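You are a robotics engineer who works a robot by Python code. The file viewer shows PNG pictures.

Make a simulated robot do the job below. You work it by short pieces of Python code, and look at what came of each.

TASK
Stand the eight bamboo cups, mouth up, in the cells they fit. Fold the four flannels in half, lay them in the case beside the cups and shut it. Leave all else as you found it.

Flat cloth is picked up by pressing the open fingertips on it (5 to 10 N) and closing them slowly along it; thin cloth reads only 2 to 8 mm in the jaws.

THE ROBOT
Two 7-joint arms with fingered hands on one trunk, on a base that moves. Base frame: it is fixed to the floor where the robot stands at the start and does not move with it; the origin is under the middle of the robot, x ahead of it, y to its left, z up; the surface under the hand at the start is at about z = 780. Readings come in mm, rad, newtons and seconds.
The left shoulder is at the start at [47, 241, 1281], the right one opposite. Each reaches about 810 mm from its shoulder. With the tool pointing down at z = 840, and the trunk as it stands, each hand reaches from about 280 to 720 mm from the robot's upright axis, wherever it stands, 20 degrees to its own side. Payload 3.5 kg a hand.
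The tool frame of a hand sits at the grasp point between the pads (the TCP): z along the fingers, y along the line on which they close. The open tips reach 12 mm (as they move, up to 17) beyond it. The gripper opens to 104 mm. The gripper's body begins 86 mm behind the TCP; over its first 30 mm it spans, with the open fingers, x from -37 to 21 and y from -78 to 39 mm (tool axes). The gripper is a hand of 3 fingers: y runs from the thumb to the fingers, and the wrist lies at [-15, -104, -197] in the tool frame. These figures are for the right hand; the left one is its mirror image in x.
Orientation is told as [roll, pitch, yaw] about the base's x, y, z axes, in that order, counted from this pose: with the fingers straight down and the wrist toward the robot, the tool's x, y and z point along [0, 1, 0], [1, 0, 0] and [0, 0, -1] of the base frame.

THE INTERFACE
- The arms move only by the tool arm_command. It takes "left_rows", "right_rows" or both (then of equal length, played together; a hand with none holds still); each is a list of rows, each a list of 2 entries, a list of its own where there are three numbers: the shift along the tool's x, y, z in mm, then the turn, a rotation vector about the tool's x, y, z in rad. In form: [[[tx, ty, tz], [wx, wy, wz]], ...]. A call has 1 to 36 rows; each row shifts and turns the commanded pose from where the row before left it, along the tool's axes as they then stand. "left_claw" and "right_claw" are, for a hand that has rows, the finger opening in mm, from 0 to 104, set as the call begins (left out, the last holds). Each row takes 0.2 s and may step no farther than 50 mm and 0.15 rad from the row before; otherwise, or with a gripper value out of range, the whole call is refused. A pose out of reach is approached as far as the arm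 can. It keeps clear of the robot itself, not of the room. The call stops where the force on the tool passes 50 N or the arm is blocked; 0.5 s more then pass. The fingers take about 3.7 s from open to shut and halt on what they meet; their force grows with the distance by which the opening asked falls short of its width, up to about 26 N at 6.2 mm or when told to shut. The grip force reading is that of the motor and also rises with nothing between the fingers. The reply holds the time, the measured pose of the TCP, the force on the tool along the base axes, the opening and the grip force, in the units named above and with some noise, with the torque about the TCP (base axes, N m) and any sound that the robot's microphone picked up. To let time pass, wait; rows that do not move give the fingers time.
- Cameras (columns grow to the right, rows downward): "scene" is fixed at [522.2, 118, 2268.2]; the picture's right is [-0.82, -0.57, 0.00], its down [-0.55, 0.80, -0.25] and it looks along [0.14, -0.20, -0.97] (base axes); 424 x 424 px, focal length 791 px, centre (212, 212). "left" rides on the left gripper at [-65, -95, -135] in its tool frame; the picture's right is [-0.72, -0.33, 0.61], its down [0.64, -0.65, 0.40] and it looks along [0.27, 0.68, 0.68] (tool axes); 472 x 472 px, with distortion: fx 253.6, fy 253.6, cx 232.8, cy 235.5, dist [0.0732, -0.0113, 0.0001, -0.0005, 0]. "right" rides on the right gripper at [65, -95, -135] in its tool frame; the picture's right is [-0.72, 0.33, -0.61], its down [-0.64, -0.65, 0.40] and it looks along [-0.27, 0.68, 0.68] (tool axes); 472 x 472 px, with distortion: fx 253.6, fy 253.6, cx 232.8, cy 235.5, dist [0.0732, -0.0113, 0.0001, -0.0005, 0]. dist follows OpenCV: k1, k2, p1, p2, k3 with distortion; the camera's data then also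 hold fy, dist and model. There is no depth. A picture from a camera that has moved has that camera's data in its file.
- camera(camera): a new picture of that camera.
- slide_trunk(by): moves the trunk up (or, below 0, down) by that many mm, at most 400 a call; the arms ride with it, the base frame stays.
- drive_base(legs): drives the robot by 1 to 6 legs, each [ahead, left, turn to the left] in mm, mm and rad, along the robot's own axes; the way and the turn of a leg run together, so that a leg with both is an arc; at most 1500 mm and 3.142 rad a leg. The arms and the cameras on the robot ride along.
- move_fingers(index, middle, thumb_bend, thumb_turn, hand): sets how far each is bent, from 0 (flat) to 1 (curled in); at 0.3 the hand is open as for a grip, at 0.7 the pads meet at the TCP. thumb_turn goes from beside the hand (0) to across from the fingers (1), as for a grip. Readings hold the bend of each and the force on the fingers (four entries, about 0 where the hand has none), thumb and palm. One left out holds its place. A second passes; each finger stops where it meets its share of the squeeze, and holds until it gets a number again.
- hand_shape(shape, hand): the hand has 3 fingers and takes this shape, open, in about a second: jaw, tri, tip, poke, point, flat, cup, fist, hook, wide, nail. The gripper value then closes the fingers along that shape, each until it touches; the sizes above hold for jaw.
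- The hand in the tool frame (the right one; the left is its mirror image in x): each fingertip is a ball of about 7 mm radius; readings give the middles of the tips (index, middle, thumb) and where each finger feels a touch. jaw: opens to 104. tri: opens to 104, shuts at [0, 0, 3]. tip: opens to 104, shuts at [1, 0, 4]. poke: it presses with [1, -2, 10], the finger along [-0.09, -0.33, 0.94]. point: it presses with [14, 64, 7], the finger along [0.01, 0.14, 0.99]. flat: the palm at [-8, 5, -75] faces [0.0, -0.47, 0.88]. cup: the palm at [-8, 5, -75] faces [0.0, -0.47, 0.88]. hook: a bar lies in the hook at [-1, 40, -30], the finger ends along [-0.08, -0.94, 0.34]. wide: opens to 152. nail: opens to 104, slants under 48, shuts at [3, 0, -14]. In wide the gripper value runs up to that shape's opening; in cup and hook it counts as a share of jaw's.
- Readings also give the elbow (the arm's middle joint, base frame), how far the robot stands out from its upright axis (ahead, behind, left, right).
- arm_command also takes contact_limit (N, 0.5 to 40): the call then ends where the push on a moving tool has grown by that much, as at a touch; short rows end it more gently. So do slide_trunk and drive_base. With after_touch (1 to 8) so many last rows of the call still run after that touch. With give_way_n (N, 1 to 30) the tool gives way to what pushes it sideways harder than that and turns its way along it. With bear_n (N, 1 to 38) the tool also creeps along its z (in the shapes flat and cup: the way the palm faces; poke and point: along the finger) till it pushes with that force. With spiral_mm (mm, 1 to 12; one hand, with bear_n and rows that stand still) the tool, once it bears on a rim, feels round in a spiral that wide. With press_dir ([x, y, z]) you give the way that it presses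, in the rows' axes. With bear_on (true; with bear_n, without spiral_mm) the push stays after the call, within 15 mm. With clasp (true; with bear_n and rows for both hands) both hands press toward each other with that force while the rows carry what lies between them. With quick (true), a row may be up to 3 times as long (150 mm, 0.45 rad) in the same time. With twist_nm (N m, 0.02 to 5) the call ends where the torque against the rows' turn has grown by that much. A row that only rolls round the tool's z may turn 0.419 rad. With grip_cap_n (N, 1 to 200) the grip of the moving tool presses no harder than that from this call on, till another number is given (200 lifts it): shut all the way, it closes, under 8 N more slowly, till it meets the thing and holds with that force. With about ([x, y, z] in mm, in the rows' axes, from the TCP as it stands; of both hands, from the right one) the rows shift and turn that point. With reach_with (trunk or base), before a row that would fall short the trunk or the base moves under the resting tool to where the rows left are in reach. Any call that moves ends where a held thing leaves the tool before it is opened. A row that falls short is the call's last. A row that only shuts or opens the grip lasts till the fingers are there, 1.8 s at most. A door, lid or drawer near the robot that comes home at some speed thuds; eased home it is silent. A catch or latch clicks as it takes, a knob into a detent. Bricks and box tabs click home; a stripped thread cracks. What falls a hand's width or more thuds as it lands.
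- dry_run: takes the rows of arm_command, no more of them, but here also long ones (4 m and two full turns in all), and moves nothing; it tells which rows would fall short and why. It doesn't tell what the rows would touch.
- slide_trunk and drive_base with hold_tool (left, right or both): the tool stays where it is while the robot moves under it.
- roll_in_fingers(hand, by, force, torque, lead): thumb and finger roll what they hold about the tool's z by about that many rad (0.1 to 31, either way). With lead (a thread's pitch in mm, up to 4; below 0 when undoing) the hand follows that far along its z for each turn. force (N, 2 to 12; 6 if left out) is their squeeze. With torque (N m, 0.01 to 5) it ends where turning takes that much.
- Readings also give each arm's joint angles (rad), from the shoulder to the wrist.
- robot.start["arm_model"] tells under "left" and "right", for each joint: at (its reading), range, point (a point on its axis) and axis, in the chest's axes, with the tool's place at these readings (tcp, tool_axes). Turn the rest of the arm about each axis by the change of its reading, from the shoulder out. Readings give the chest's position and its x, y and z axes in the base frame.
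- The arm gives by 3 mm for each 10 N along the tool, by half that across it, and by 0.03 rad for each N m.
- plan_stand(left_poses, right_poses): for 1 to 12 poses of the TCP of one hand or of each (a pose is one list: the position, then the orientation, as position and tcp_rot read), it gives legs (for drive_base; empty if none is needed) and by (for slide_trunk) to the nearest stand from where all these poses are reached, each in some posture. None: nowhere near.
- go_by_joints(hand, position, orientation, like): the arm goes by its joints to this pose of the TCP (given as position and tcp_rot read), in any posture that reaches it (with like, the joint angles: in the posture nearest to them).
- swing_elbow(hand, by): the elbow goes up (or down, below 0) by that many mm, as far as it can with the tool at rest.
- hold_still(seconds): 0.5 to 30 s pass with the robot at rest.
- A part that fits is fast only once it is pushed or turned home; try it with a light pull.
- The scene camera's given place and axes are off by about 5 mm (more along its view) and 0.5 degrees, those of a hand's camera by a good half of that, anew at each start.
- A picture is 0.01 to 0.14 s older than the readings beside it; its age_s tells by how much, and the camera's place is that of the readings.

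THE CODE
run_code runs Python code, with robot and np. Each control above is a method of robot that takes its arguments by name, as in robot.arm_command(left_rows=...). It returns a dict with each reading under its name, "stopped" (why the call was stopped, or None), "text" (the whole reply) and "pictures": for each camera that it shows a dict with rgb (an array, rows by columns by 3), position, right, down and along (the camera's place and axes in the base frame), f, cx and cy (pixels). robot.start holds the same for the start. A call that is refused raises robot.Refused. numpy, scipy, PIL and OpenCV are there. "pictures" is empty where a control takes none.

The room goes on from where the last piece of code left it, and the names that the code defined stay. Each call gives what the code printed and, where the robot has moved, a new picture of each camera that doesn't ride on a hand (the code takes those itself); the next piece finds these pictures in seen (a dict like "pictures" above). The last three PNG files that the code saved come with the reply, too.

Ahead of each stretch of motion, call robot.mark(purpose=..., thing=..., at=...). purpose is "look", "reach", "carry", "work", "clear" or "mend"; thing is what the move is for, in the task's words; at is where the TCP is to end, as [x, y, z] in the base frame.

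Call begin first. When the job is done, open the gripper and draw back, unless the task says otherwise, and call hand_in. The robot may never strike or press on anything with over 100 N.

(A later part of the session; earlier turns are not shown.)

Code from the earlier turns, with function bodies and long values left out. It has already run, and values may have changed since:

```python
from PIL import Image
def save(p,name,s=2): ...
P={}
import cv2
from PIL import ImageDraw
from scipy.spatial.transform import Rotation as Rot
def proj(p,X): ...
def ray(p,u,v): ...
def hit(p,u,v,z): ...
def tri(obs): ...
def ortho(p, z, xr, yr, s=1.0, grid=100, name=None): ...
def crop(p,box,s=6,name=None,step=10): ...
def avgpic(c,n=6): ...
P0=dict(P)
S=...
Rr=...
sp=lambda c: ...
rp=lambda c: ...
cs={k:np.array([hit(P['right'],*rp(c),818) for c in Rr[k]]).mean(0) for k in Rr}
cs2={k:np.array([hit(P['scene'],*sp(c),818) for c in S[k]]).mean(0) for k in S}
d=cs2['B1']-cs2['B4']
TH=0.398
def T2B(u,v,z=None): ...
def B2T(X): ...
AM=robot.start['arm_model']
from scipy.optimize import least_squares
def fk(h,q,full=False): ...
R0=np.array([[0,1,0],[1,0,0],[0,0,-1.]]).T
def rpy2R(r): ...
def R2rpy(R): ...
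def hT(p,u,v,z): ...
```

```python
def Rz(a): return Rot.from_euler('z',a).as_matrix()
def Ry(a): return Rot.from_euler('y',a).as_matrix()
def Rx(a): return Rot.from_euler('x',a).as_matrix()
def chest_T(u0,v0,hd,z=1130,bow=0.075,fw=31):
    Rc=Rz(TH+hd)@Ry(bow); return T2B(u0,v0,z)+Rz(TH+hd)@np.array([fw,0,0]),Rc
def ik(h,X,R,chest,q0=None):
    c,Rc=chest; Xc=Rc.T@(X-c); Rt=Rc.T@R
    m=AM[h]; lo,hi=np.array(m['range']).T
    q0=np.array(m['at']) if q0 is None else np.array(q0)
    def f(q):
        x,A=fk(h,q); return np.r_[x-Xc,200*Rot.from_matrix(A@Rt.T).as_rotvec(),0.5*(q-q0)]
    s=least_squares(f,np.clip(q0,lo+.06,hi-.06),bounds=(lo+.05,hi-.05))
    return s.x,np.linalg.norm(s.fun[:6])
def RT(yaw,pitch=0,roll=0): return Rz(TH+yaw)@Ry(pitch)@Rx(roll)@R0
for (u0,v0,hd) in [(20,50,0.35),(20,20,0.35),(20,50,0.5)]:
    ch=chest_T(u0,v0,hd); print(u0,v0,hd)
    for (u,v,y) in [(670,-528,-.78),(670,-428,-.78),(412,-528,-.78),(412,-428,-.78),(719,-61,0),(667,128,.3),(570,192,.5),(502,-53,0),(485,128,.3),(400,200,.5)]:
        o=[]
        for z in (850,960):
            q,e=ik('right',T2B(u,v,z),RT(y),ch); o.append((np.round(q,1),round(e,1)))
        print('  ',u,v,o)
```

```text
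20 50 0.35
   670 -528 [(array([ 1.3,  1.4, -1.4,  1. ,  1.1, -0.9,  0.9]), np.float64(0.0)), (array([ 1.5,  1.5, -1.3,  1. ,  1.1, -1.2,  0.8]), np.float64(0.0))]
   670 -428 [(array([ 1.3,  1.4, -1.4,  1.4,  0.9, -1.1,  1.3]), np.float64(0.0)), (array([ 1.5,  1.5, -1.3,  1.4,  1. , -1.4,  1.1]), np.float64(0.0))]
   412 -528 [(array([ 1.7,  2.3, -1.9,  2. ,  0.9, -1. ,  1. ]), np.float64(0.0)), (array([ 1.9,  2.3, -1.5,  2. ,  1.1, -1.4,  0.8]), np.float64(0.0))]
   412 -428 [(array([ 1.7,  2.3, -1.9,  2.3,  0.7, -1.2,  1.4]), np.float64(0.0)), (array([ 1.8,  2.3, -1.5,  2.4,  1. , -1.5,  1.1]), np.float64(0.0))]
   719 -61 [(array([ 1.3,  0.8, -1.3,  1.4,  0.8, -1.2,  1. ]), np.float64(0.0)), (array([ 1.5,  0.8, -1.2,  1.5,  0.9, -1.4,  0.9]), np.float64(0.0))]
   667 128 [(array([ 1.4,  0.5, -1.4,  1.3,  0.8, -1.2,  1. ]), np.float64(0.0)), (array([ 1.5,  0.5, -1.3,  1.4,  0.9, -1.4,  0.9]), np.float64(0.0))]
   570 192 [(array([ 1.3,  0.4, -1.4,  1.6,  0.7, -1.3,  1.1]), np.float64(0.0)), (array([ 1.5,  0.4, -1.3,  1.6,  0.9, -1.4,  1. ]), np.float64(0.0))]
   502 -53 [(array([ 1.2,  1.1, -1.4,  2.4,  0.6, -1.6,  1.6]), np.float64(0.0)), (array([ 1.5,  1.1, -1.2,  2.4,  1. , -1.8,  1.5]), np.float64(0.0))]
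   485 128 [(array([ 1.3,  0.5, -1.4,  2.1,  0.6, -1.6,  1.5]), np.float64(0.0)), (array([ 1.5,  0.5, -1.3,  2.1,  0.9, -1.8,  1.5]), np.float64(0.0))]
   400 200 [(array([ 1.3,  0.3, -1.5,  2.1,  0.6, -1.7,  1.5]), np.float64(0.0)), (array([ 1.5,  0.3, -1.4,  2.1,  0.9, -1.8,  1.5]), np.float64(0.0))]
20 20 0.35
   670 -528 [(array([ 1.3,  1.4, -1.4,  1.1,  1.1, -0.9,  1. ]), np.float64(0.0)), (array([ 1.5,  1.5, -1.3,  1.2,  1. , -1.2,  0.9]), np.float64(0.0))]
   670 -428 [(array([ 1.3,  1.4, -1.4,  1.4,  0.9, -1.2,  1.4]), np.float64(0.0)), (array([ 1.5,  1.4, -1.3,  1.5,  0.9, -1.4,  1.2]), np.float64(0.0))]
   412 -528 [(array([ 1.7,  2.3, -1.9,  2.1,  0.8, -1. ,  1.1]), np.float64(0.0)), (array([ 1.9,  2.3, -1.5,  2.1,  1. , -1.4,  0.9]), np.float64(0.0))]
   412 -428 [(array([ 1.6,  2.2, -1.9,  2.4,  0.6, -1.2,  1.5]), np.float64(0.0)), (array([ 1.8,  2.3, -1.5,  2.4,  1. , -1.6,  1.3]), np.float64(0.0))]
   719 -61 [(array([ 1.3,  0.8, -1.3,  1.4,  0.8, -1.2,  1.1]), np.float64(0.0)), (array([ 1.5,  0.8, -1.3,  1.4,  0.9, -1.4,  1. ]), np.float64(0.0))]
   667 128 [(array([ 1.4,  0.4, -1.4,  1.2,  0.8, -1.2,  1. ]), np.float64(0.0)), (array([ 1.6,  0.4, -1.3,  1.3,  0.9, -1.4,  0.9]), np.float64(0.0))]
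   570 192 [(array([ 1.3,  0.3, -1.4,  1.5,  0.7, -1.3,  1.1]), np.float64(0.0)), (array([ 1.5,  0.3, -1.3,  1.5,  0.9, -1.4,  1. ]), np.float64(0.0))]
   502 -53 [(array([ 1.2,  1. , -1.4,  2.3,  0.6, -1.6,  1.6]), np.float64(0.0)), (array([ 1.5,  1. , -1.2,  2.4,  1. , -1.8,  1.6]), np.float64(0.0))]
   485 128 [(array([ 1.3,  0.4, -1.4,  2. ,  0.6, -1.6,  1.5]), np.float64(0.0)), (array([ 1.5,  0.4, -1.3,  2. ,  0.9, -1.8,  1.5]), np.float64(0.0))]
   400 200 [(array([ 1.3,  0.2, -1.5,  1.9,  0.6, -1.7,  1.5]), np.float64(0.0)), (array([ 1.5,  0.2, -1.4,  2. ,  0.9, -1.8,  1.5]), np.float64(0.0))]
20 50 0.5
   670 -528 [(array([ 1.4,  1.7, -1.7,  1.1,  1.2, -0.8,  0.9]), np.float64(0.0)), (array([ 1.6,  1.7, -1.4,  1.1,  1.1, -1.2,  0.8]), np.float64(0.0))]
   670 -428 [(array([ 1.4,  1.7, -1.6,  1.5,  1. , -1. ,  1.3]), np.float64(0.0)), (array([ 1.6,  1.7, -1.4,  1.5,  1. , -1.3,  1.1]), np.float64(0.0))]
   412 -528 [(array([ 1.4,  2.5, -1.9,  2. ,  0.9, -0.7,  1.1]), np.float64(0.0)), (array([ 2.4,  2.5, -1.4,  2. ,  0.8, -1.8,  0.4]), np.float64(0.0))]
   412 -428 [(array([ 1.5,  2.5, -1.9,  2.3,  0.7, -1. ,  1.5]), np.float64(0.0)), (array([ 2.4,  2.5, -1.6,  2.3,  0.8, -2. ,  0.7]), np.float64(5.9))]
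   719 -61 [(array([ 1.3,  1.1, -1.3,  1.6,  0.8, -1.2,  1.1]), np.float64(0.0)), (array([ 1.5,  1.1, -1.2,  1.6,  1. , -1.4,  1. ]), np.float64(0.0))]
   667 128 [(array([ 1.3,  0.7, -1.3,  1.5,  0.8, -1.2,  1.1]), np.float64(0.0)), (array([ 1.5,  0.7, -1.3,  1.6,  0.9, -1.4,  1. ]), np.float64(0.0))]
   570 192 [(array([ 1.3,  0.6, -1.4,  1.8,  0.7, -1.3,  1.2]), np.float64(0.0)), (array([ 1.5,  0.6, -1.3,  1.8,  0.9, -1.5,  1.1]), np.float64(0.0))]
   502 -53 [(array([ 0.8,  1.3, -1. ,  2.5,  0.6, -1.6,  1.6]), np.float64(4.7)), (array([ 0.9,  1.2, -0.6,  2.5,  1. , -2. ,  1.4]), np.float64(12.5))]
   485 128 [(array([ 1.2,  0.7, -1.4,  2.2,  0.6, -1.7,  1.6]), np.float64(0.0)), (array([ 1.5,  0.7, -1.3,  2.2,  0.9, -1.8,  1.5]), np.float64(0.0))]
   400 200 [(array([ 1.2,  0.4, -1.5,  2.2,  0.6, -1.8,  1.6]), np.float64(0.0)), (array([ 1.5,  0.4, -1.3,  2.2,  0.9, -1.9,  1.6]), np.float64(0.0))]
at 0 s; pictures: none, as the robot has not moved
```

```python
robot.mark(purpose='reach',thing='bamboo cups',at=[552,175,1259])
r=robot.drive_base(legs=[[11,31,0.62]]); print(r['text'])
P1={c:avgpic(c,4) for c in ['scene','left','right']}
save(P1['left'],'l.png'); save(P1['right'],'r.png')
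```

```text
time_s: 2.4
left_position: [302.1, 527.7, 1276.4]
left_tcp_rot: [0.0, 0.002, 0.604]
left_force: [-0.1, 0.5, 0.6]
left_moment: [-0.08, 0.03, -0.03]
left_gripper_width: 103.7
left_grip_force: 0.0
left_shape: jaw
left_bend: [0.3, 0.3, 0.3, 0.97]
left_finger forces: [0.1, 0.0, 0.0, 0.1, 0.0, 0.1]
left_fingertips: [[-5.9, 57.8, 3.1], [11.0, 59.2, 3.6], [0.4, -58.7, 1.4]]
left_joint angles: [1.792, 0.789, -1.114, 1.71, 1.241, -1.702, 0.82]
left_elbow: [-21.0, 547.0, 1327.0]
right_position: [553.0, 164.9, 1258.7]
right_tcp_rot: [0.0, 0.002, 0.602]
right_force: [-0.9, 0.5, -0.1]
right_moment: [-0.08, -0.12, -0.07]
right_gripper_width: 103.6
right_grip_force: 0.1
right_shape: jaw
right_bend: [0.3, 0.3, 0.3, 0.97]
right_finger forces: [0.1, 0.0, 0.0, 0.0, 0.1, 0.1]
right_fingertips: [[6.3, 57.4, 2.7], [-11.1, 59.4, 4.0], [0.1, -59.3, 1.8]]
right_joint angles: [1.756, 0.724, -1.124, 1.745, 1.194, -1.703, 0.906]
right_elbow: [477.0, -151.0, 1320.0]
trunk travel left (down, up): [-376.0, 378.0]
robot x, y, heading: [1.4, 30.3, 0.602]
stands out: [600.0, 240.0, 510.0, 500.0]
chest position: [23.8, 47.8, 1282.1]
chest axes: [[0.821, 0.566, -0.0747], [-0.5676, 0.8233, -0.0002], [0.0614, 0.0426, 0.9972]]
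at 2 s; pictures: scene, l.png, r.png
```

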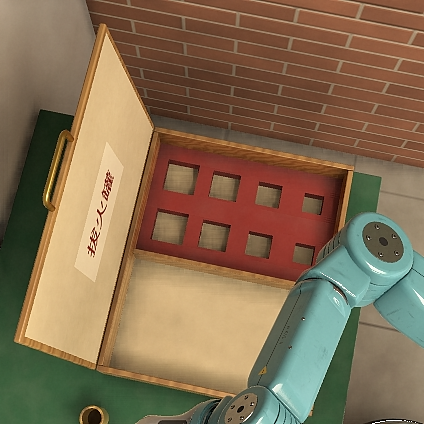

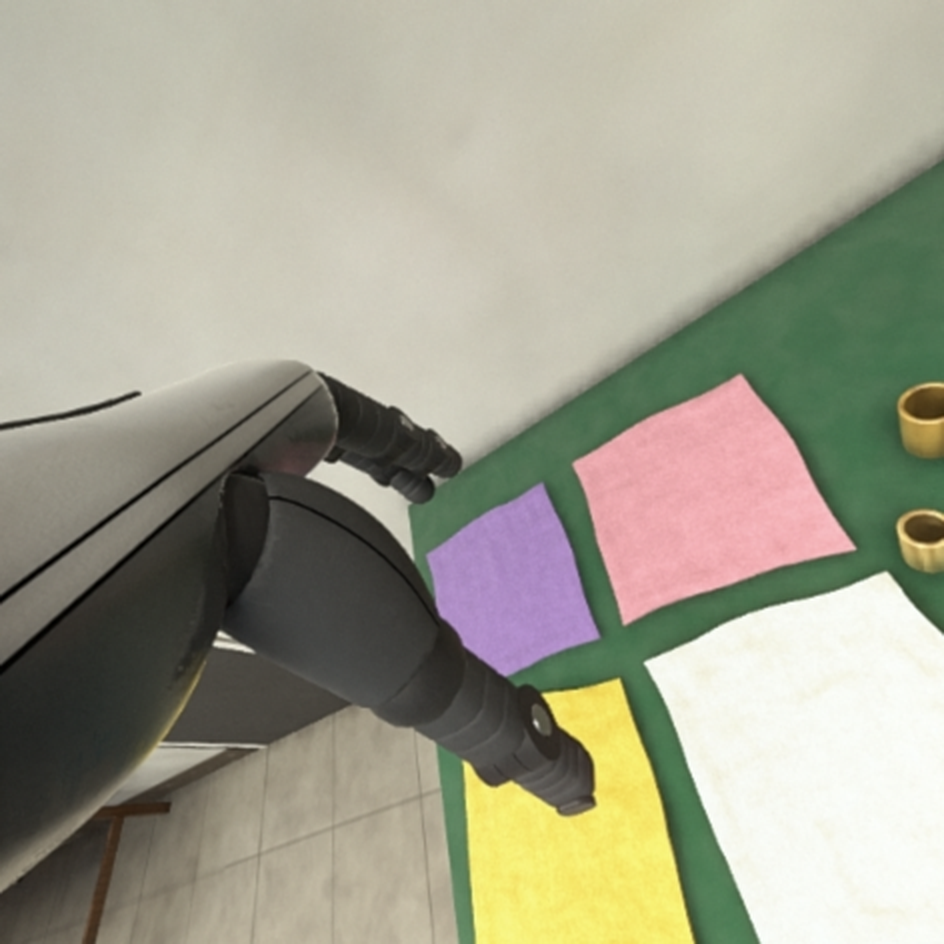

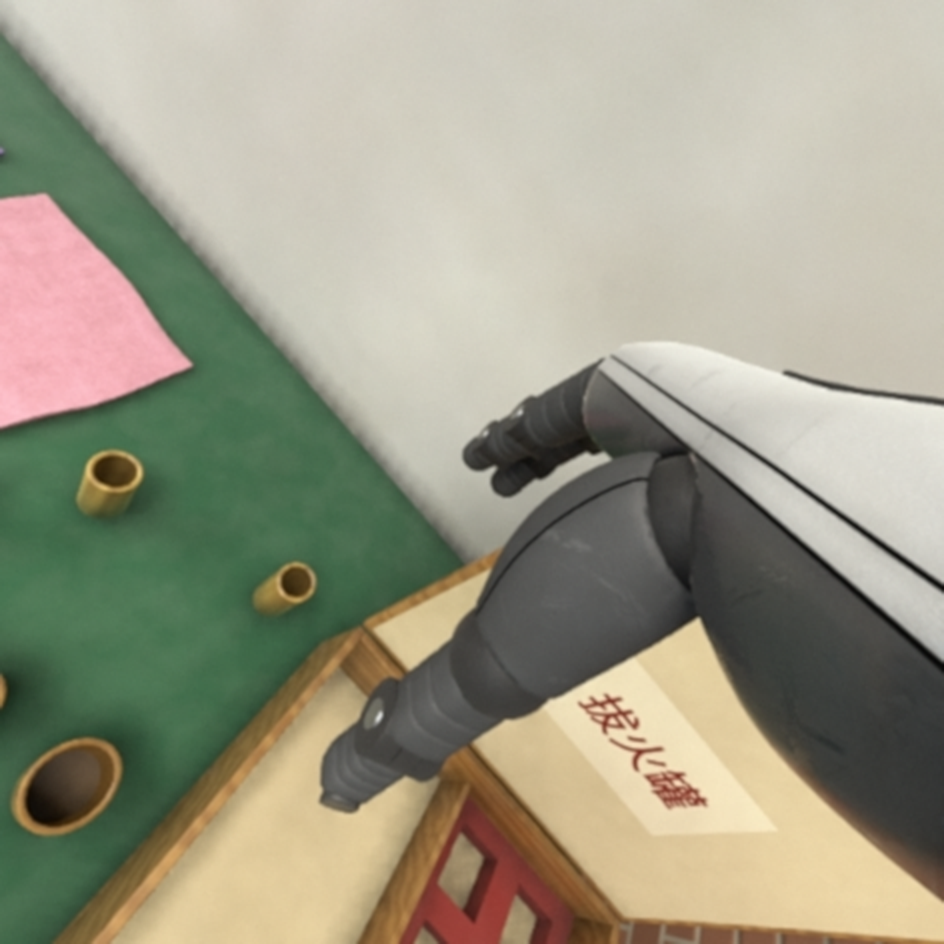

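```python
def orthoT(p,z,ur,vr,s=1.0,grid=100,name=None,arr=False):
    H=int((ur[1]-ur[0])*s);W=int((vr[1]-vr[0])*s)
    us=ur[1]-(np.arange(H)+.5)/s; vs=vr[1]-(np.arange(W)+.5)/s
    U,V=np.meshgrid(us,vs,indexing='ij'); c,sn=np.cos(TH),np.sin(TH)
    X=np.stack([c*U-sn*V,sn*U+c*V,np.full((H,W),z)],-1)
    uv=proj(p,X).astype(np.float32)
    im=cv2.remap(p['rgb'],uv[...,0],uv[...,1],cv2.INTER_CUBIC)
    if arr: return im
    I=Image.fromarray(im)
    if grid:
        D=ImageDraw.Draw(I,'RGBA')
        for x in range(int(np.ceil(ur[0]/grid))*grid,int(ur[1])+1,grid):
            r=(ur[1]-x)*s; D.line([(0,r),(W,r)],fill=(255,255,255,60)); D.text((2,r),str(x),fill=(0,255,255,255))
        for y in range(int(np.ceil(vr[0]/grid))*grid,int(vr[1])+1,grid):
            c=(vr[1]-y)*s; D.line([(c,0),(c,H)],fill=(255,255,255,60)); D.text((c+2,2),str(y),fill=(0,255,255,255))
    if name: I.save(name)
    return I
orthoT(P1['left'],780,(200,1050),(-100,1000),1,name='o1.png')
orthoT(P1['right'],780,(200,1050),(-500,600),1,name='o2.png')
orthoT(P0['left'],780,(200,1050),(-400,700),1,name='o3.png')
print(B2T(tri([(P0['left'],332,275),(P1['right'],148,290.5)])[0]),tri([(P0['left'],332,275),(P1['right'],148,290.5)])[1])
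X,e=tri([(P0['left'],305,368.5),(P1['right'],56.5,234)]);print(B2T(X),e)
X,e=tri([(P0['left'],460,350),(P1['right'],33,393)]);print(B2T(X),e)
X,e=tri([(P1['left'],370,186.5),(P1['right'],96.5,182.5)]);print('pink corner',B2T(X),e)
X,e=tri([(P1['left'],286,232),(P1['right'],22.5,96.5),(P0['left'],194,428)]);print('pink corner',B2T(X),e)
X,e=tri([(P1['left'],428,274),(P0['left'],321.5,448)]);print('pink corner',B2T(X),e)
```

```text
[701.5 -57.5 903.9] [1.1214802361013971, 1.1214802361012368]
[628.8 102.2 970.1] [0.980831749270921, 0.9808317492709502]
[ 490.1  -42.3 1025.6] [2.6309931545374874, 2.63099315453747]
pink corner [847.3 220.9 794.1] [0.0347370850663664, 0.034737085066609004]
pink corner [859.2 468.5 791. ] [1.283111004093906, 1.718730026691739, 0.8092669876578132]
pink corner [597.6 236.3 791.5] [0.8302786888572905, 0.8302786888575118]
at 2 s; pictures: o1.png, o2.png, o3.png
```

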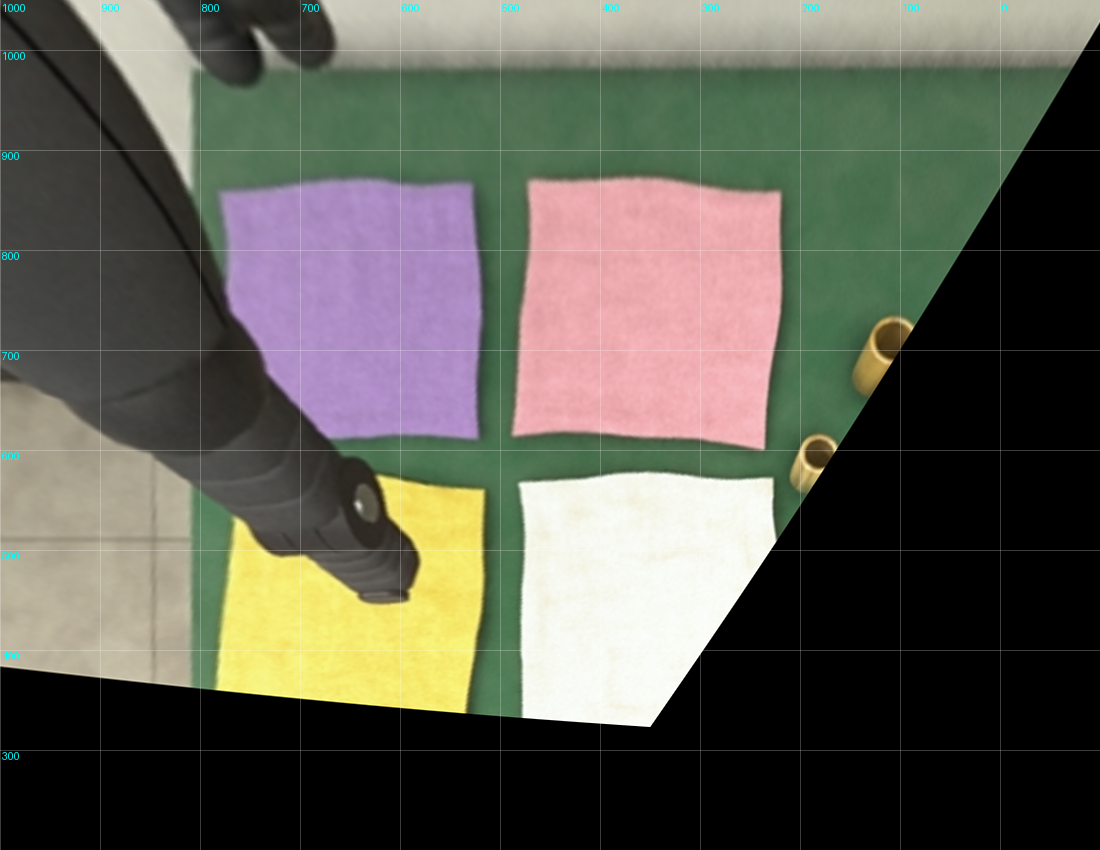

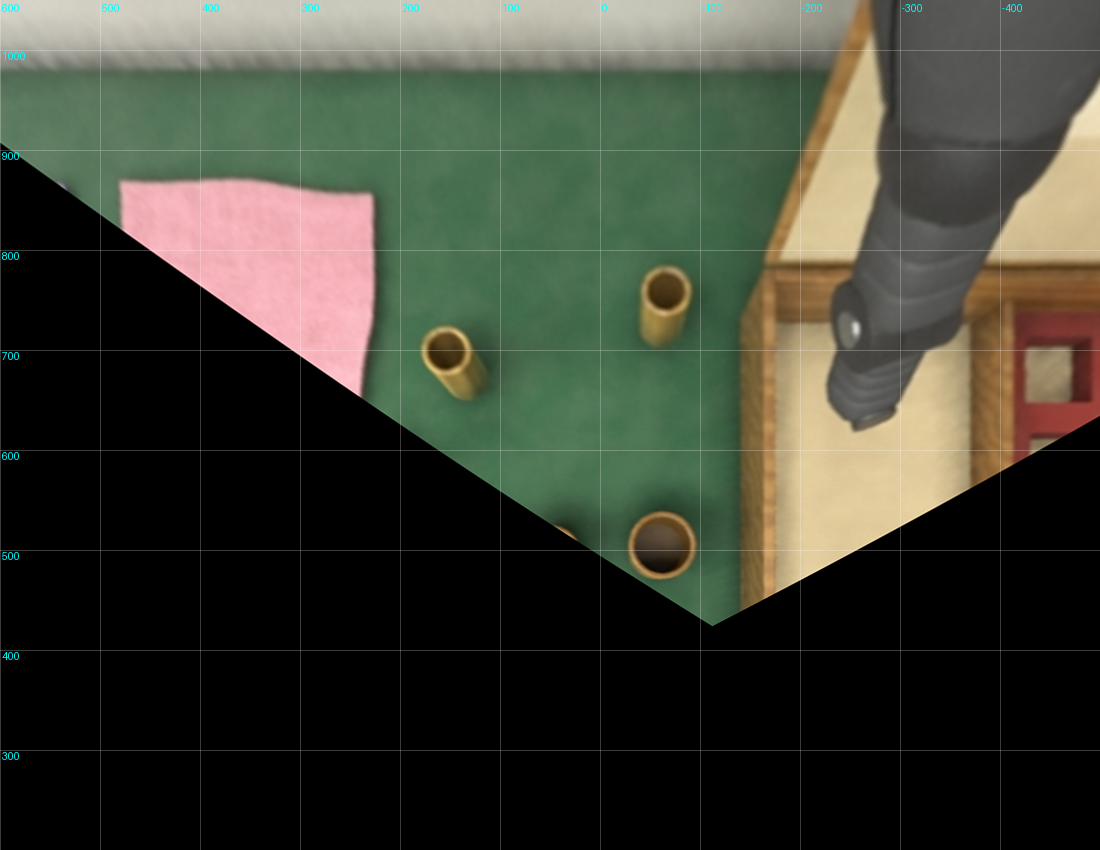

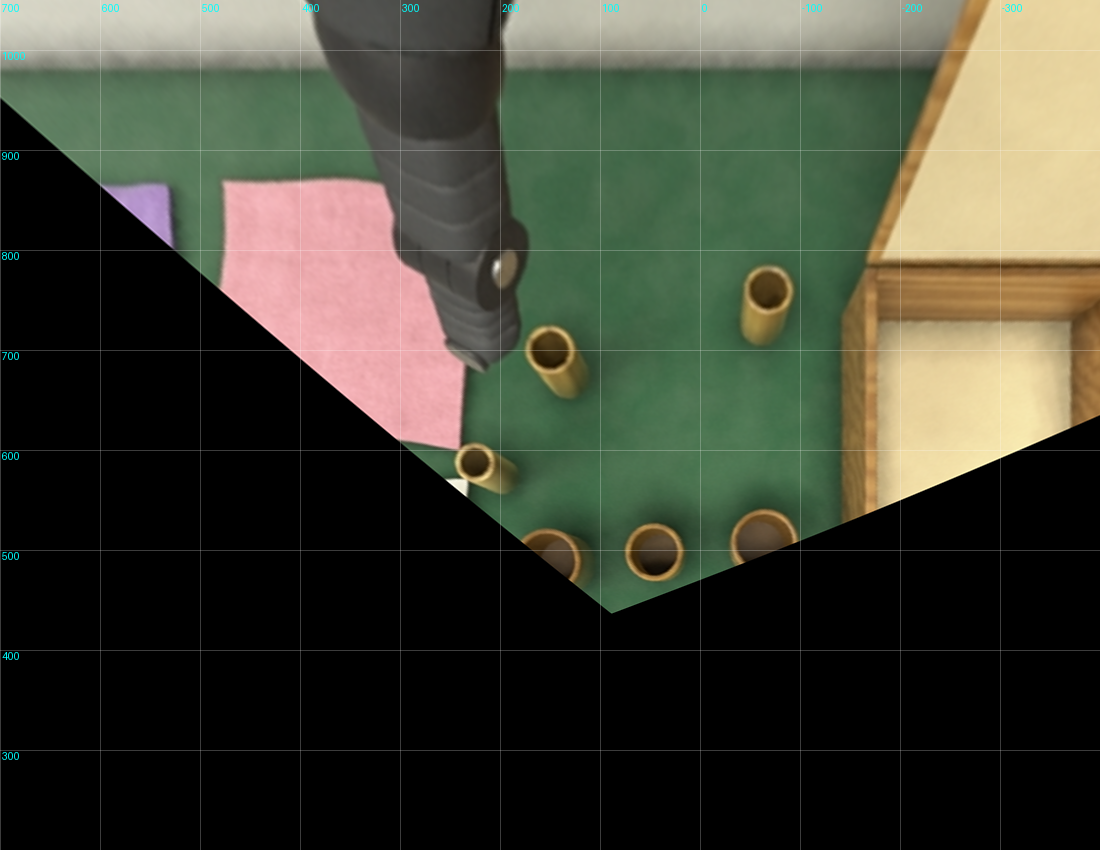

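```python
from scipy.spatial.transform import Slerp
ST={}
def upd(r):
    for k,v in r.items():
        if k not in('pictures','text'): ST[k]=v
    return r
upd(r)
def pose(h): return np.array(ST[h+'_position'],float),rpy2R(ST[h+'_tcp_rot'])
def chest(): return np.array(ST['chest position'],float),np.array(ST['chest axes'],float).T
def show(r,hs=('right',)):
    s=f"t={r.get('time_s')} stopped={r.get('stopped')}"
    for h in hs:
        X,R=pose(h); rp_=R2rpy(Rz(-TH)@R)
        s+=f"\n {h} T={B2T(X)} rpyT={[round(float(a),3) for a in rp_]} F={np.array(ST[h+'_force'])} w={ST[h+'_gripper_width']} g={ST[h+'_grip_force']} ff={ST[h+'_finger forces']} q={ST[h+'_joint angles']}"
    known=('time_s','left_','right_','trunk travel','robot x','stands out','chest ')
    ex=[l for l in r['text'].split('\n') if not l.startswith(known) or 'mean' in l or 'touch' in l]
    print(s,*(['\n',ex] if ex else []))
def dense(p0,wps,blend):
    # wps: list of (X,R); rounded corners; returns dense positions and rotations
    Xs=[p0[0]]+[np.array(w[0],float) for w in wps]; Rs=[p0[1]]+[w[1] for w in wps]
    n=len(Xs); L=[max(np.linalg.norm(Xs[i+1]-Xs[i]),1e-6) for i in range(n-1)]
    sl=Slerp(np.arange(n),Rot.from_matrix(Rs))
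    bl=blend if hasattr(blend,'__len__') else [blend]*(n-2)
    pos=lambda t:np.array([np.interp(t,np.arange(n),np.array(Xs)[:,k]) for k in range(3)])
    out=[];ts=[];t0=0
    for i in range(1,n):
        if i<n-1:
            b=bl[i-1]; a=min(b/L[i-1],.5 if i>1 else .9); c=min(b/L[i],.5 if i<n-2 else .9)
        else: a=c=0
        for t in np.linspace(t0,i-a,30,endpoint=(i==n-1)): out.append(pos(t)); ts.append(t)
        if i<n-1:
            A,B,C=pos(i-a),Xs[i],pos(i+c)
            for s in np.linspace(0,1,20,endpoint=False):
                out.append((1-s)**2*A+2*s*(1-s)*B+s*s*C); ts.append((1-s)**2*(i-a)+2*s*(1-s)*i+s*s*(i+c))
            t0=i+c
    return np.array(out),np.array(ts),sl
def cost(Xd,ts,sl,v,w):
    Rd=sl(np.clip(ts,0,ts[-1])); dr=(Rd[:-1].inv()*Rd[1:]).magnitude(); dx=np.linalg.norm(np.diff(Xd,axis=0),axis=1)
    return np.r_[0,np.cumsum(np.maximum(dx/v,dr/w)+1e-9)]
def profile(tot,n=None,ease=True):
    if n is None: n=max(1,int(np.ceil(tot+(1.3 if ease and tot>1 else 0))))
    wt=np.ones(n)
    if ease and n>=3: wt[0]=.5;wt[-1]=.35
    if ease and n>=7: wt[-2]=.85
    return np.cumsum(wt)/wt.sum()
def plan(p0,wps,v=44,w=0.13,blend=40,n=None,ease=True):
    Xd,ts,sl=dense(p0,wps,blend); c=cost(Xd,ts,sl,v,w); s=profile(c[-1],n,ease)*c[-1]
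    return [(np.array([np.interp(a,c,Xd[:,k]) for k in range(3)]),sl(min(np.interp(a,c,ts),ts[-1])).as_matrix()) for a in s]
def torows(p0,ps):
    rows=[];X,R=p0
    for X1,R1 in ps:
        rows.append([[float(a) for a in R.T@(X1-X)],[float(a) for a in Rot.from_matrix(R.T@R1).as_rotvec()]]); X,R=X1,R1
    return rows
def go(h,wps,claw=None,v=44,w=0.13,blend=40,n=None,dry=False,pad=0,ease=True,quiet=False,p0=None,**kw):
    p0=pose(h) if p0 is None else p0
    ps=plan(p0,wps,v,w,blend,n,ease); rows=torows(p0,ps)+[[[0,0,0],[0,0,0]]]*pad
    a={h+'_rows':rows}
    if dry: r=robot.dry_run(**a); print(len(rows),'rows:',r['text']); return r
    if claw is not None: a[h+'_claw']=claw
    r=upd(robot.arm_command(**a,**kw))
    if not quiet: show(r,(h,))
    return r
CAM={'right':dict(o=np.array([65,-95,-135.])),'left':dict(o=np.array([-65,-95,-135.]))}
for h in CAM:
    X,R=pose(h); p=P1[h]
    CAM[h]['o']=R.T@(p['position']-X); CAM[h]['M']=R.T@np.array([p['right'],p['down'],p['along']]).T; print(CAM[h])
def fakecam(h,X,R):
    p={k:v for k,v in P1[h].items()}; M=R@CAM[h]['M']; p['position']=X+R@CAM[h]['o']; p['right'],p['down'],p['along']=M.T; return p
robot.mark(purpose='reach',thing='bamboo cups',at=[553,165,1150])
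r=upd(robot.slide_trunk(by=-110)); show(r,('left','right')); print(ST['chest position'],ST['chest axes'],ST['stands out'],ST['trunk travel left (down, up)'])
P2={c:avgpic(c,4) for c in ['left','right']}
```

```text
{'o': array([  64.8,  -94.9, -135.7]), 'M': array([[-0.7, -0.6, -0.3],
       [ 0.3, -0.7,  0.7],
       [-0.6,  0.4,  0.7]])}
{'o': array([ -64.5,  -94.8, -134.5]), 'M': array([[-0.7,  0.6,  0.3],
       [-0.3, -0.7,  0.7],
       [ 0.6,  0.4,  0.7]])}
t=4.3 stopped=None
 left T=[ 482.1  369.2 1167.8] rpyT=[-0.002, -0.003, 0.204] F=[ 0.3  0.1 -0.3] w=103.7 g=0.1 ff=[0.1, 0.0, 0.0, 0.0, 0.0, 0.0] q=[1.614, 0.689, -0.696, 1.834, 1.066, -1.983, 0.78]
 right T=[ 573.   -62.6 1149.9] rpyT=[0.004, -0.002, 0.206] F=[-0.5  0.2 -0.3] w=103.7 g=0.1 ff=[0.0, 0.1, 0.0, 0.0, 0.0, 0.0] q=[1.583, 0.618, -0.73, 1.866, 1.018, -1.99, 0.857]
[47.5, 63.9, 1171.8] [[0.8131, 0.5608, -0.1558], [-0.5678, 0.8232, 0.0], [0.1282, 0.0885, 0.9878]] [600.0, 240.0, 500.0, 480.0] [-266.0, 488.0]
at 4 s; pictures: scene
```

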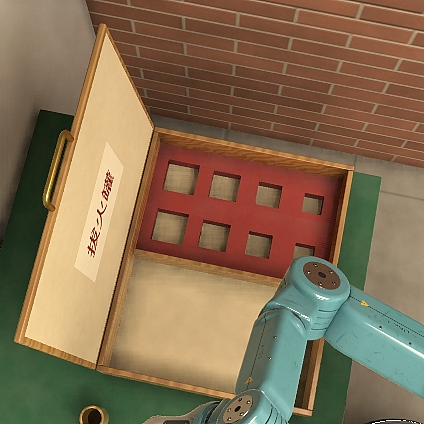

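```python
pts=np.array([T2B(u,v,860) for u in (330,400,500) for v in (-100,-20,60,130,200)])
def handmask(h):
    m=np.zeros((472,472),np.uint8)
    poly=np.array([(155,400),(160,375),(235,305),(250,255),(228,228),(300,168),(472,198),(472,440),(400,400),(345,312),(270,360),(175,410)])
    if h=='left': poly[:,0]=462-poly[:,0]; poly[:,1]+=4
    cv2.fillPoly(m,[poly],1); return m
HM={h:handmask(h) for h in ('left','right')}
def vis(h,X,R,pts):
    uv=proj(fakecam(h,X,R),pts); ok=(uv>6).all(1)&(uv<466).all(1)
    return np.array([bool(o and not HM[h][int(a[1]),int(a[0])]) for o,a in zip(ok,uv)])
res=[]
for u in (340,380,420,460):
  for v in (-120,-60,0):
    for z in (980,1030):
      for yaw in (0.2,0.5,0.8):
        for pit in (0,0.2):
            X=T2B(u,v,z);R=RT(yaw,pit); n=vis('right',X,R,pts).sum()
            if n>=10:
                q,e=ik('right',X,R,chest(),ST['right_joint angles']); res.append((n,round(e,1),u,v,z,yaw,pit,np.round(q,2).tolist()))
res.sort(key=lambda a:(a[1]>1,-a[0],-a[2]))
for a in res[:25]: print(a)
```

```text
(np.int64(15), np.float64(0.0), 420, -120, 980, 0.8, 0.2, [1.06, 1.15, -0.7, 2.45, 1.34, -1.54, 0.55])
(np.int64(15), np.float64(0.0), 420, -120, 1030, 0.8, 0.2, [1.12, 1.03, -0.53, 2.41, 1.47, -1.76, 0.57])
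(np.int64(15), np.float64(0.0), 420, -60, 1030, 0.8, 0.2, [1.24, 0.78, -0.68, 2.37, 1.35, -1.86, 0.72])
(np.int64(15), np.float64(0.0), 420, 0, 980, 0.8, 0.2, [1.2, 0.63, -0.89, 2.32, 1.11, -1.81, 0.79])
(np.int64(14), np.float64(0.0), 420, -60, 980, 0.8, 0.2, [1.12, 0.85, -0.77, 2.41, 1.21, -1.73, 0.69])
(np.int64(14), np.float64(0.0), 420, 0, 1030, 0.8, 0, [1.23, 0.67, -0.77, 2.45, 1.12, -1.77, 0.83])
(np.int64(14), np.float64(0.0), 420, 0, 1030, 0.8, 0.2, [1.32, 0.57, -0.81, 2.29, 1.24, -1.91, 0.82])
(np.int64(13), np.float64(0.0), 420, -60, 1030, 0.5, 0.2, [1.29, 0.77, -0.75, 2.41, 1.28, -1.96, 1.06])
(np.int64(13), np.float64(0.0), 380, 0, 1030, 0.5, 0.2, [1.49, 0.57, -1.0, 2.43, 1.3, -1.96, 1.36])
(np.int64(13), np.float64(0.0), 380, 0, 1030, 0.8, 0.2, [1.33, 0.55, -0.83, 2.42, 1.29, -1.96, 0.98])
(np.int64(12), np.float64(0.0), 420, -120, 1030, 0.5, 0.2, [1.18, 1.02, -0.6, 2.46, 1.38, -1.85, 0.91])
(np.int64(12), np.float64(0.0), 420, -60, 980, 0.5, 0.2, [1.14, 0.81, -0.81, 2.45, 1.11, -1.86, 1.02])
(np.int64(12), np.float64(0.0), 420, 0, 1030, 0.5, 0.2, [1.41, 0.58, -0.93, 2.31, 1.21, -1.96, 1.17])
(np.int64(12), np.float64(0.0), 380, 0, 980, 0.8, 0.2, [1.2, 0.6, -0.91, 2.45, 1.12, -1.87, 0.93])
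(np.int64(11), np.float64(0.0), 420, -60, 1030, 0.2, 0.2, [1.48, 0.8, -0.97, 2.43, 1.3, -1.96, 1.44])
(np.int64(11), np.float64(0.4), 380, 0, 980, 0.2, 0.2, [1.49, 0.57, -1.23, 2.46, 1.15, -1.96, 1.71])
(np.int64(11), np.float64(0.0), 380, 0, 1030, 0.2, 0.2, [1.66, 0.57, -1.18, 2.43, 1.35, -1.96, 1.74])
(np.int64(10), np.float64(0.0), 460, -120, 980, 0.8, 0, [1.07, 1.32, -0.82, 2.41, 1.27, -1.17, 0.47])
(np.int64(10), np.float64(0.0), 460, -120, 980, 0.8, 0.2, [1.05, 1.07, -0.68, 2.3, 1.31, -1.58, 0.44])
(np.int64(10), np.float64(0.0), 460, -120, 1030, 0.8, 0, [1.03, 1.21, -0.54, 2.39, 1.4, -1.41, 0.45])
(np.int64(10), np.float64(0.0), 460, -120, 1030, 0.8, 0.2, [1.14, 0.98, -0.56, 2.26, 1.41, -1.76, 0.45])
(np.int64(10), np.float64(0.0), 460, -60, 980, 0.5, 0.2, [1.15, 0.8, -0.8, 2.3, 1.09, -1.81, 0.89])
(np.int64(10), np.float64(0.0), 460, -60, 980, 0.8, 0.2, [1.13, 0.83, -0.77, 2.26, 1.2, -1.7, 0.56])
(np.int64(10), np.float64(0.0), 460, -60, 1030, 0.5, 0.2, [1.27, 0.75, -0.73, 2.27, 1.21, -1.93, 0.91])
(np.int64(10), np.float64(0.0), 460, -60, 1030, 0.8, 0, [1.12, 0.9, -0.61, 2.37, 1.23, -1.63, 0.59])
at 4 s; pictures: none, as the robot has not moved
```

```python
wp=[(T2B(435,-50,1025),RT(0.72,0.17))]
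go('right',wp,dry=True)
robot.mark(purpose='reach',thing='bamboo cup',at=list(wp[-1][0]))
r=go('right',wp,claw=84)
P3=avgpic('right',4); save(P3,'r.png')
orthoT(P3,865,(280,800),(-200,320),2,name='o1.png')
```

```text
6 rows: every row is in reach
right fingertips at the last pose, as now bent (base frame): [[440.0, 176.0, 1011.0], [456.0, 169.0, 1010.0], [395.0, 70.0, 1032.0]]
t=6.0 stopped=None
 right T=[ 434.9  -50.3 1023.6] rpyT=[-0.005, 0.176, 0.716] F=[-0.1  0.5 -0.3] w=83.6 g=0.0 ff=[0.1, 0.0, 0.0, 0.1, 0.0, 0.0] q=[1.435, 0.883, -0.962, 2.353, 1.332, -1.67, 0.834] 
 ["right joints allow a turn about the tool's z of: [2.618, -3.665]"]
at 6 s; pictures: scene, r.png, o1.png
```

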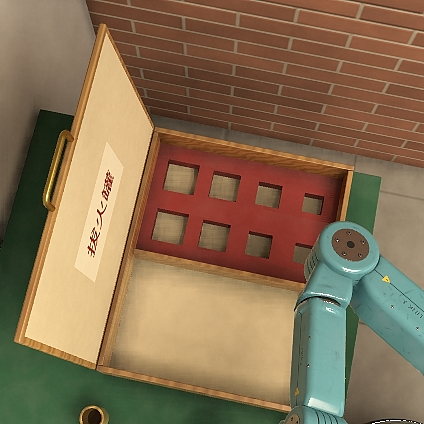

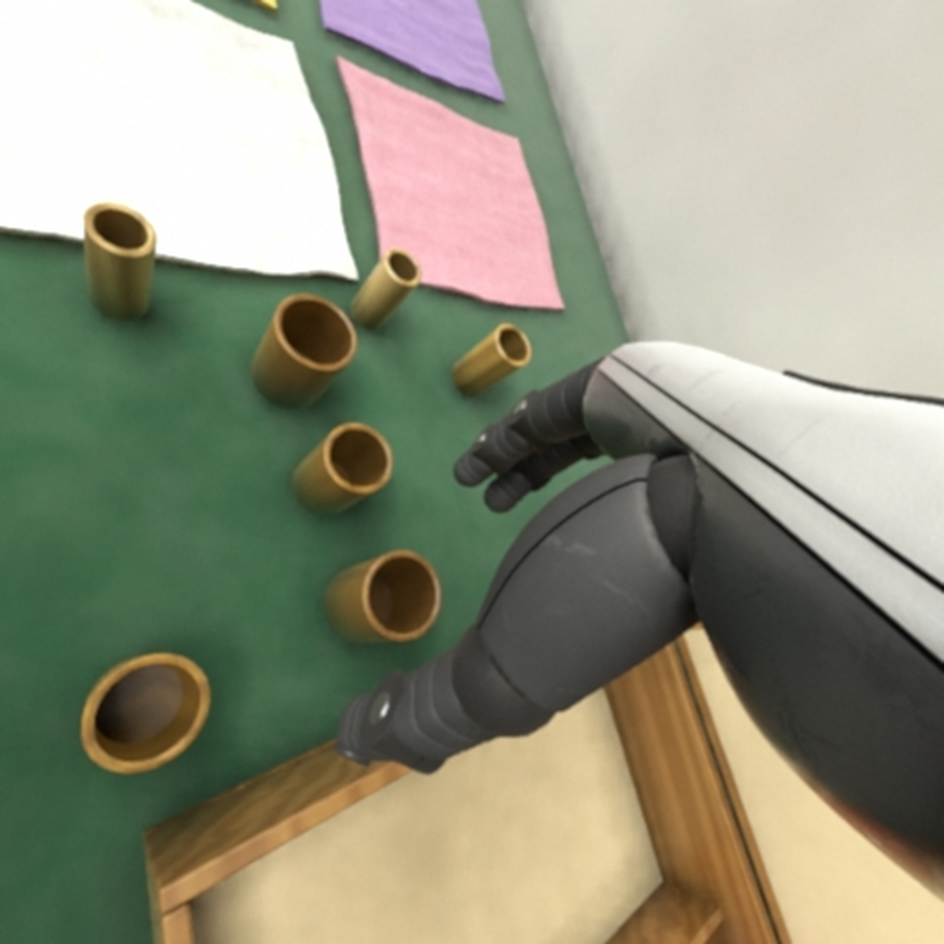

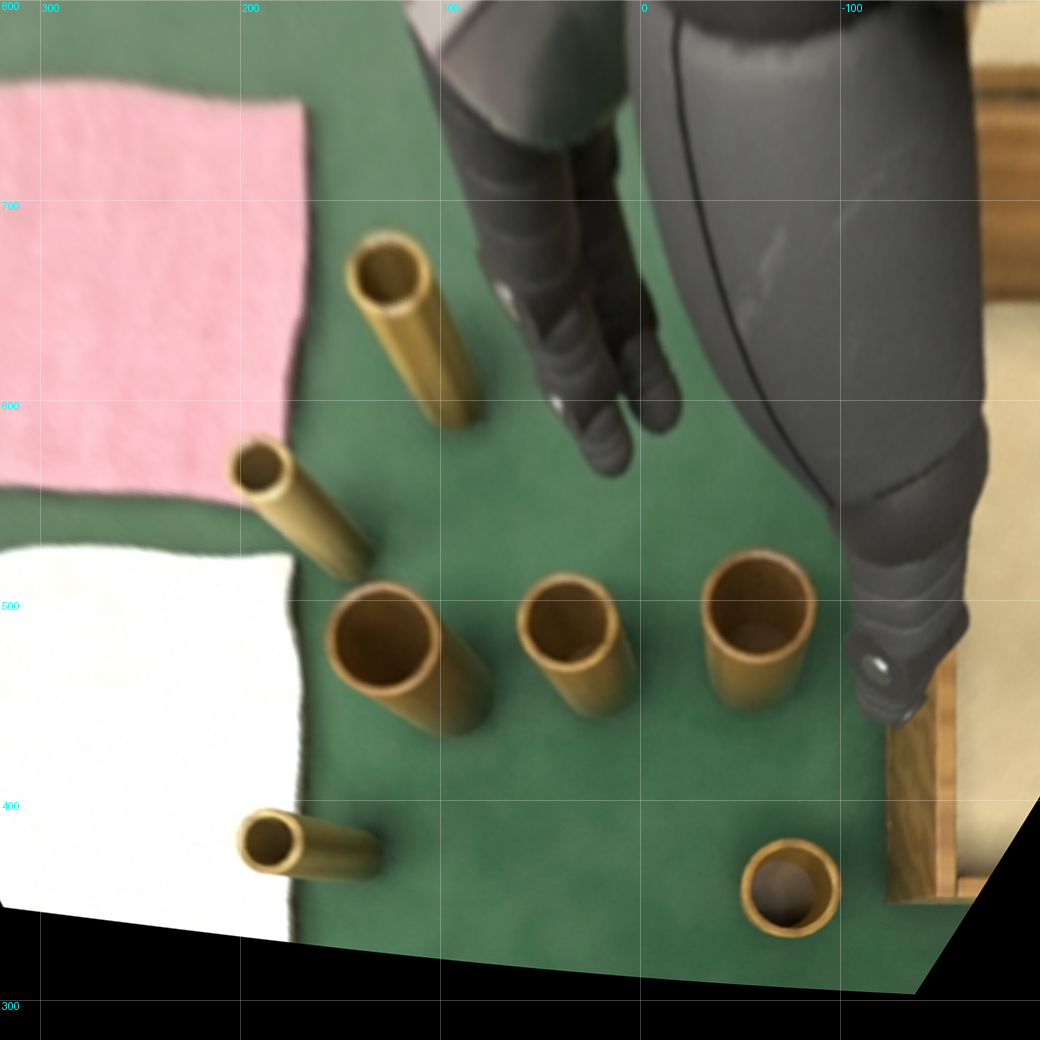

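```python
from scipy.ndimage import map_coordinates, gaussian_filter
cups={'L1':[498,-59,865,28],'L2':[481,128,865,28],'M1':[489,37,865,24.5],'M2':[356,-75,865,24.5],'S1':[719,-58,865,20.5],'S2':[664,126,865,20.5],'T1':[566,190,865,16.5],'T2':[379,185,865,16.5]}
def TB(X):
    X=np.asarray(X,float);c,s=np.cos(TH),np.sin(TH)
    return np.stack([c*X[...,0]-s*X[...,1],s*X[...,0]+c*X[...,1],X[...,2]],-1)
def samp(img,uv): return map_coordinates(img,[uv[...,1],uv[...,0]],order=1,mode='nearest')
def ring(p,h,c,iters=3,win=6,mask=True):
    lum=p['rgb'].astype(float)@[.5,.4,.1]; u,v,z,R=c; Rm=R-2
    an=np.linspace(0,2*np.pi,48,endpoint=False)
    for it in range(iters):
        w=win if it==0 else 3.5
        rr=Rm+np.linspace(-w,w,41)
        X=np.stack([u+np.cos(an)[:,None]*rr,v+np.sin(an)[:,None]*rr,np.full((48,41),z)],-1)
        uv=proj(p,TB(X)); ok=((uv>1)&(uv<470)).all((1,2))
        if mask: ok&=~(samp(HM[h].astype(float),uv)>0).any(1)
        pr=gaussian_filter(samp(lum,uv),(0,1.5)); i=pr.argmax(1); ok&=(i>2)&(i<38)&(pr.max(1)-pr[:,0]>15)
        if ok.sum()<16: return None
        pts=X[np.arange(48),i][ok]
        s=least_squares(lambda a:np.hypot(pts[:,0]-a[0],pts[:,1]-a[1])-a[2],[u,v,Rm],loss='soft_l1',f_scale=.3); u,v,Rm=s.x
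    good=np.abs(s.fun)<1.2
    return s.x,uv[np.arange(48),i][ok][good],np.std(s.fun[good])
views=[('left',P0['left']),('left',P1['left']),('left',P2['left']),('right',P1['right']),('right',P2['right']),('right',P3)]
OBS=[]
for k,c in cups.items():
    for j,(h,p) in enumerate(views):
        o=ring(p,h,c)
        if o is not None and len(o[1])>20: print(k,j,h,o[0],len(o[1]),round(o[2],2)); OBS.append((k,h,p,o[1]))
```

```text
L1 0 left [501.4 -56.6  26.6] 28 0.2
L1 3 right [499.1 -55.9  26.8] 48 0.14
L1 4 right [498.4 -56.5  26.7] 48 0.2
L1 5 right [496.6 -58.7  26.6] 48 0.25
L2 0 left [484.7 132.   26.8] 23 0.16
L2 5 right [480.  128.9  26.6] 48 0.22
M1 0 left [493.   39.   22.8] 48 0.24
M1 5 right [488.4  36.6  22.7] 48 0.2
M2 5 right [355.3 -75.1  22.7] 48 0.27
S1 0 left [720.2 -60.2  19. ] 48 0.39
S1 3 right [718.1 -59.3  18.9] 48 0.35
S1 4 right [717.1 -59.8  19. ] 48 0.29
S2 0 left [668.1 128.6  18.8] 39 0.29
S2 1 left [667.4 130.3  19.1] 28 0.22
S2 2 left [667.1 131.4  18.7] 29 0.24
S2 3 right [666.5 130.1  18.9] 48 0.3
S2 4 right [665.4 129.2  18.8] 48 0.29
S2 5 right [662.9 126.4  18.9] 47 0.36
T1 0 left [570.6 193.6  15. ] 45 0.21
T1 1 left [569.6 195.5  15. ] 32 0.23
T1 2 left [569.4 196.   15. ] 33 0.25
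T1 5 right [566.4 192.5  16.4] 30 0.46
at 6 s; pictures: none, as the robot has not moved
```

```python
CELL={'A1':(0,1),'B1':(0,0),'A2':(1,1),'B2':(1,0),'A3':(2,1),'B3':(2,0),'A4':(3,1),'B4':(3,0)}
G=np.array([670.4,-428.2,818,0,86.3,100.2,60.5,53,45.3,37.6]) # u,v,z,rot,pitch u,pitch v,sizes
def cellc(k,G):
    i,j=CELL[k]; c,s=np.cos(G[3]),np.sin(G[3]); a,b=-i*G[4],-j*G[5]
    return np.array([G[0]+c*a-s*b,G[1]+s*a+c*b,G[2]]),G[6+i]
NRM=[np.array(a,float) for a in [(1,0),(0,1),(-1,0),(0,-1)]]
def corr(p,d):
    # d: 3 rot (camera axes), 3 pos (camera axes)
    M=np.array([p['right'],p['down'],p['along']]).T; U,_,Vt=np.linalg.svd(M); M=U@Vt
    q=dict(p); q['position']=p['position']+M@d[3:6]; M=M@Rot.from_rotvec(d[:3]).as_matrix(); q['right'],q['down'],q['along']=M.T; return q
def celledges(p,h,k,G,win=4.,mask=None):
    c,sz=cellc(k,G); img=p['rgb'].astype(float); out=[]
    mk=(HM[h] if mask is None else mask)
    for e,n in enumerate(NRM):
        t=np.array([-n[1],n[0]]); 
        for a in np.linspace(-.33,.33,7)*sz:
            dd=np.linspace(win,-win,33)
            X=np.c_[c[:2]+t*a+np.outer(sz/2+dd,n),np.full(33,c[2])]
            uv=proj(p,TB(X))
            if not((uv>1)&(uv<p['rgb'].shape[0]-2)).all() or (samp(mk.astype(float),uv)>0).any(): continue
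            col=np.stack([samp(img[...,i],uv) for i in range(3)],1); top=col[:4].mean(0)
            if not(top[0]>1.7*top[1] and top[0]>70): continue
            g=gaussian_filter(col,(1.2,0)); rg=g[:,0]-g[:,1]
            dr=-np.gradient(rg); i=dr[3:-3].argmax()+3
            if dr[i]<1.0 or i<=3 or i>=29: continue
            lo,hi=max(i-6,0),min(i+7,33); wt=np.clip(dr[lo:hi]-.5*dr[i],0,None); ii=(wt*np.arange(lo,hi)).sum()/wt.sum()
            out.append((k,e,np.array([np.interp(ii,np.arange(33),uv[:,0]),np.interp(ii,np.arange(33),uv[:,1])])))
    return out
def undist(p,uv):
    uv=np.asarray(uv,float); xy=np.c_[(uv[:,0]-p['cx'])/p['f'],(uv[:,1]-p['cy'])/p.get('fy',p['f'])]
    if 'dist' in p: xy=cv2.undistortPointsIter(xy[:,None],np.eye(3),np.array(p['dist'],float),None,None,(3,100,1e-10))[:,0]
    return np.c_[xy,np.ones(len(xy))]
def hits(p,n,z):
    d=n@np.array([p['right'],p['down'],p['along']]); t=(z-p['position'][2])/d[:,2]
    return B2T(p['position']+t[:,None]*d),t
def drawpts(p,uvs,name,s=2,box=None):
    im=Image.fromarray(p['rgb']); box=box or (0,0,im.width,im.height); im=im.crop(box); im=im.resize((im.width*s,im.height*s),Image.BICUBIC); D=ImageDraw.Draw(im)
    for u,v in uvs:
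        x,y=(u-box[0]+.5)*s,(v-box[1]+.5)*s; D.ellipse([x-1,y-1,x+1,y+1],fill=(0,255,255))
    im.save(name)
COBS=[]
for p in (P0['right'],P1['right'],P2['right']):
    es=sum([celledges(p,'right',k,G,win=6) for k in CELL],[]); print(len(es))
    if len(es)>10: COBS.append(('right',p,es))
drawpts(P0['right'],[e[2] for e in COBS[0][2]],'c1.png',5,(30,190,230,410))
def BA(OBS,COBS,cups,G,verbose=True,base0=()):
    ks=[k for k in cups if any(o[0]==k for o in OBS)]; ps=[]
    for p in [o[2] for o in OBS]+[o[1] for o in COBS]:
        if not any(p is q for q in ps): ps.append(p)
    idx=lambda p:[i for i,q in enumerate(ps) if q is p][0]
    hand={idx(o[2]):o[1] for o in OBS}; hand.update({idx(o[1]):o[0] for o in COBS})
    O1=[(ks.index(k),idx(p),undist(p,uv)) for k,h,p,uv in OBS]
    O2=[(idx(p),[e[0] for e in es],np.array([NRM[e[1]] for e in es]),undist(p,[e[2] for e in es])) for h,p,es in COBS]
    nk=len(ks); x0=np.r_[np.zeros(12),G,865,np.array([[cups[k][0],cups[k][1],cups[k][3]-2] for k in ks]).ravel(),np.zeros(6*len(ps))]
    def f(x):
        D={'left':x[:6],'right':x[6:12]}; g=x[12:22]; zc=x[22]; C=x[23:23+3*nk].reshape(-1,3); V=x[23+3*nk:].reshape(-1,6)
        Q=[corr(p,D[hand[i]]+V[i]) for i,p in enumerate(ps)]; res=[]
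        for a,i,n in O1:
            X,t=hits(Q[i],n,zc); res.append((np.hypot(X[:,0]-C[a,0],X[:,1]-C[a,1])-C[a,2])/(t/253)/0.5)
        cc={k:cellc(k,g) for k in CELL}; c,s=np.cos(g[3]),np.sin(g[3])
        for i,kk,N,n in O2:
            X,t=hits(Q[i],n,g[2]); cen=np.array([cc[k][0][:2] for k in kk]); sz=np.array([cc[k][1] for k in kk])
            Nn=N@np.array([[c,s],[-s,c]]); res.append((((X[:,:2]-cen)*Nn).sum(1)-sz/2)/(t/253)/0.5)
        res.append(x[:12]/np.tile([.005]*3+[2.5]*3,2)); res.append((V/([.0012]*3+[.5]*3)).ravel()); res.append([(g[2]-818)/10,(zc-865)/10])
        return np.concatenate(res)
    s=least_squares(f,x0,loss='soft_l1',x_scale='jac'); x=s.x
    sd=np.sqrt(np.diag(np.linalg.pinv(s.jac.T@s.jac)))
    if verbose:
        with np.printoptions(precision=2):
            print('rms',np.std(s.fun)); print('L',x[:3]*1e3,x[3:6],'R',x[6:9]*1e3,x[9:12],'sdR',sd[6:9]*1e3,sd[9:12]); print('G',x[12:22],'rot mrad',x[15]*1e3,'sd',sd[12:15]); print('zc',x[22],sd[22])
            for i,k in enumerate(ks): print(k,x[23+3*i:26+3*i],sd[23+3*i:25+3*i])
            V=x[23+3*nk:].reshape(-1,6); print(np.c_[V[:,:3]*1e3,V[:,3:]])
    return {'left':x[:6],'right':x[6:12]},x[12:22],x[22],{k:x[23+3*i:26+3*i] for i,k in enumerate(ks)}
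OBS=[o for o in OBS if not(o[0]=='T1' and o[2] is P3)]
DC,G,ZC,CP=BA(OBS,COBS,cups,G)
```

```text
211
42
24
rms 0.3748081238128562
L [-1.   -2.41  0.18] [ 0.72 -1.64 -0.5 ] R [-0.17  0.65 -1.47] [ 2.23 -0.94  2.43] sdR [2.29 2.03 2.02] [1.53 1.45 1.95]
G [ 669.13 -429.94  822.87    0.     85.56   99.66   60.62   52.67   44.84   36.98] rot mrad 2.0982872671195363 sd [2.38 2.39 3.48]
zc 860.6579301668138 2.736117790681628
L1 [502.45 -58.26  26.97] [1.52 1.2 ]
L2 [485.53 131.92  26.89] [1.63 1.4 ]
M1 [494.03  38.31  23.01] [1.56 1.27]
M2 [359.22 -74.86  23.05] [1.31 1.06]
S1 [723.45 -61.5   19.17] [2.05 1.61]
S2 [670.91 129.33  19.04] [2.05 1.62]
T1 [572.13 194.61  15.15] [1.85 1.55]
[[ 0.27 -0.12 -0.12 -0.   -0.18 -0.02]
 [-0.09 -0.31 -0.4  -0.    0.21  0.  ]
 [ 0.21  0.06  0.01 -0.08 -0.16  0.14]
 [-0.09  0.1   0.59  0.12 -0.17  0.  ]
 [-0.14 -0.06  0.09  0.02  0.02  0.05]
 [-0.18  0.05  0.05  0.    0.1  -0.06]
 [-0.04  0.17 -0.25  0.03  0.08 -0.07]]
at 6 s; pictures: c1.png
```

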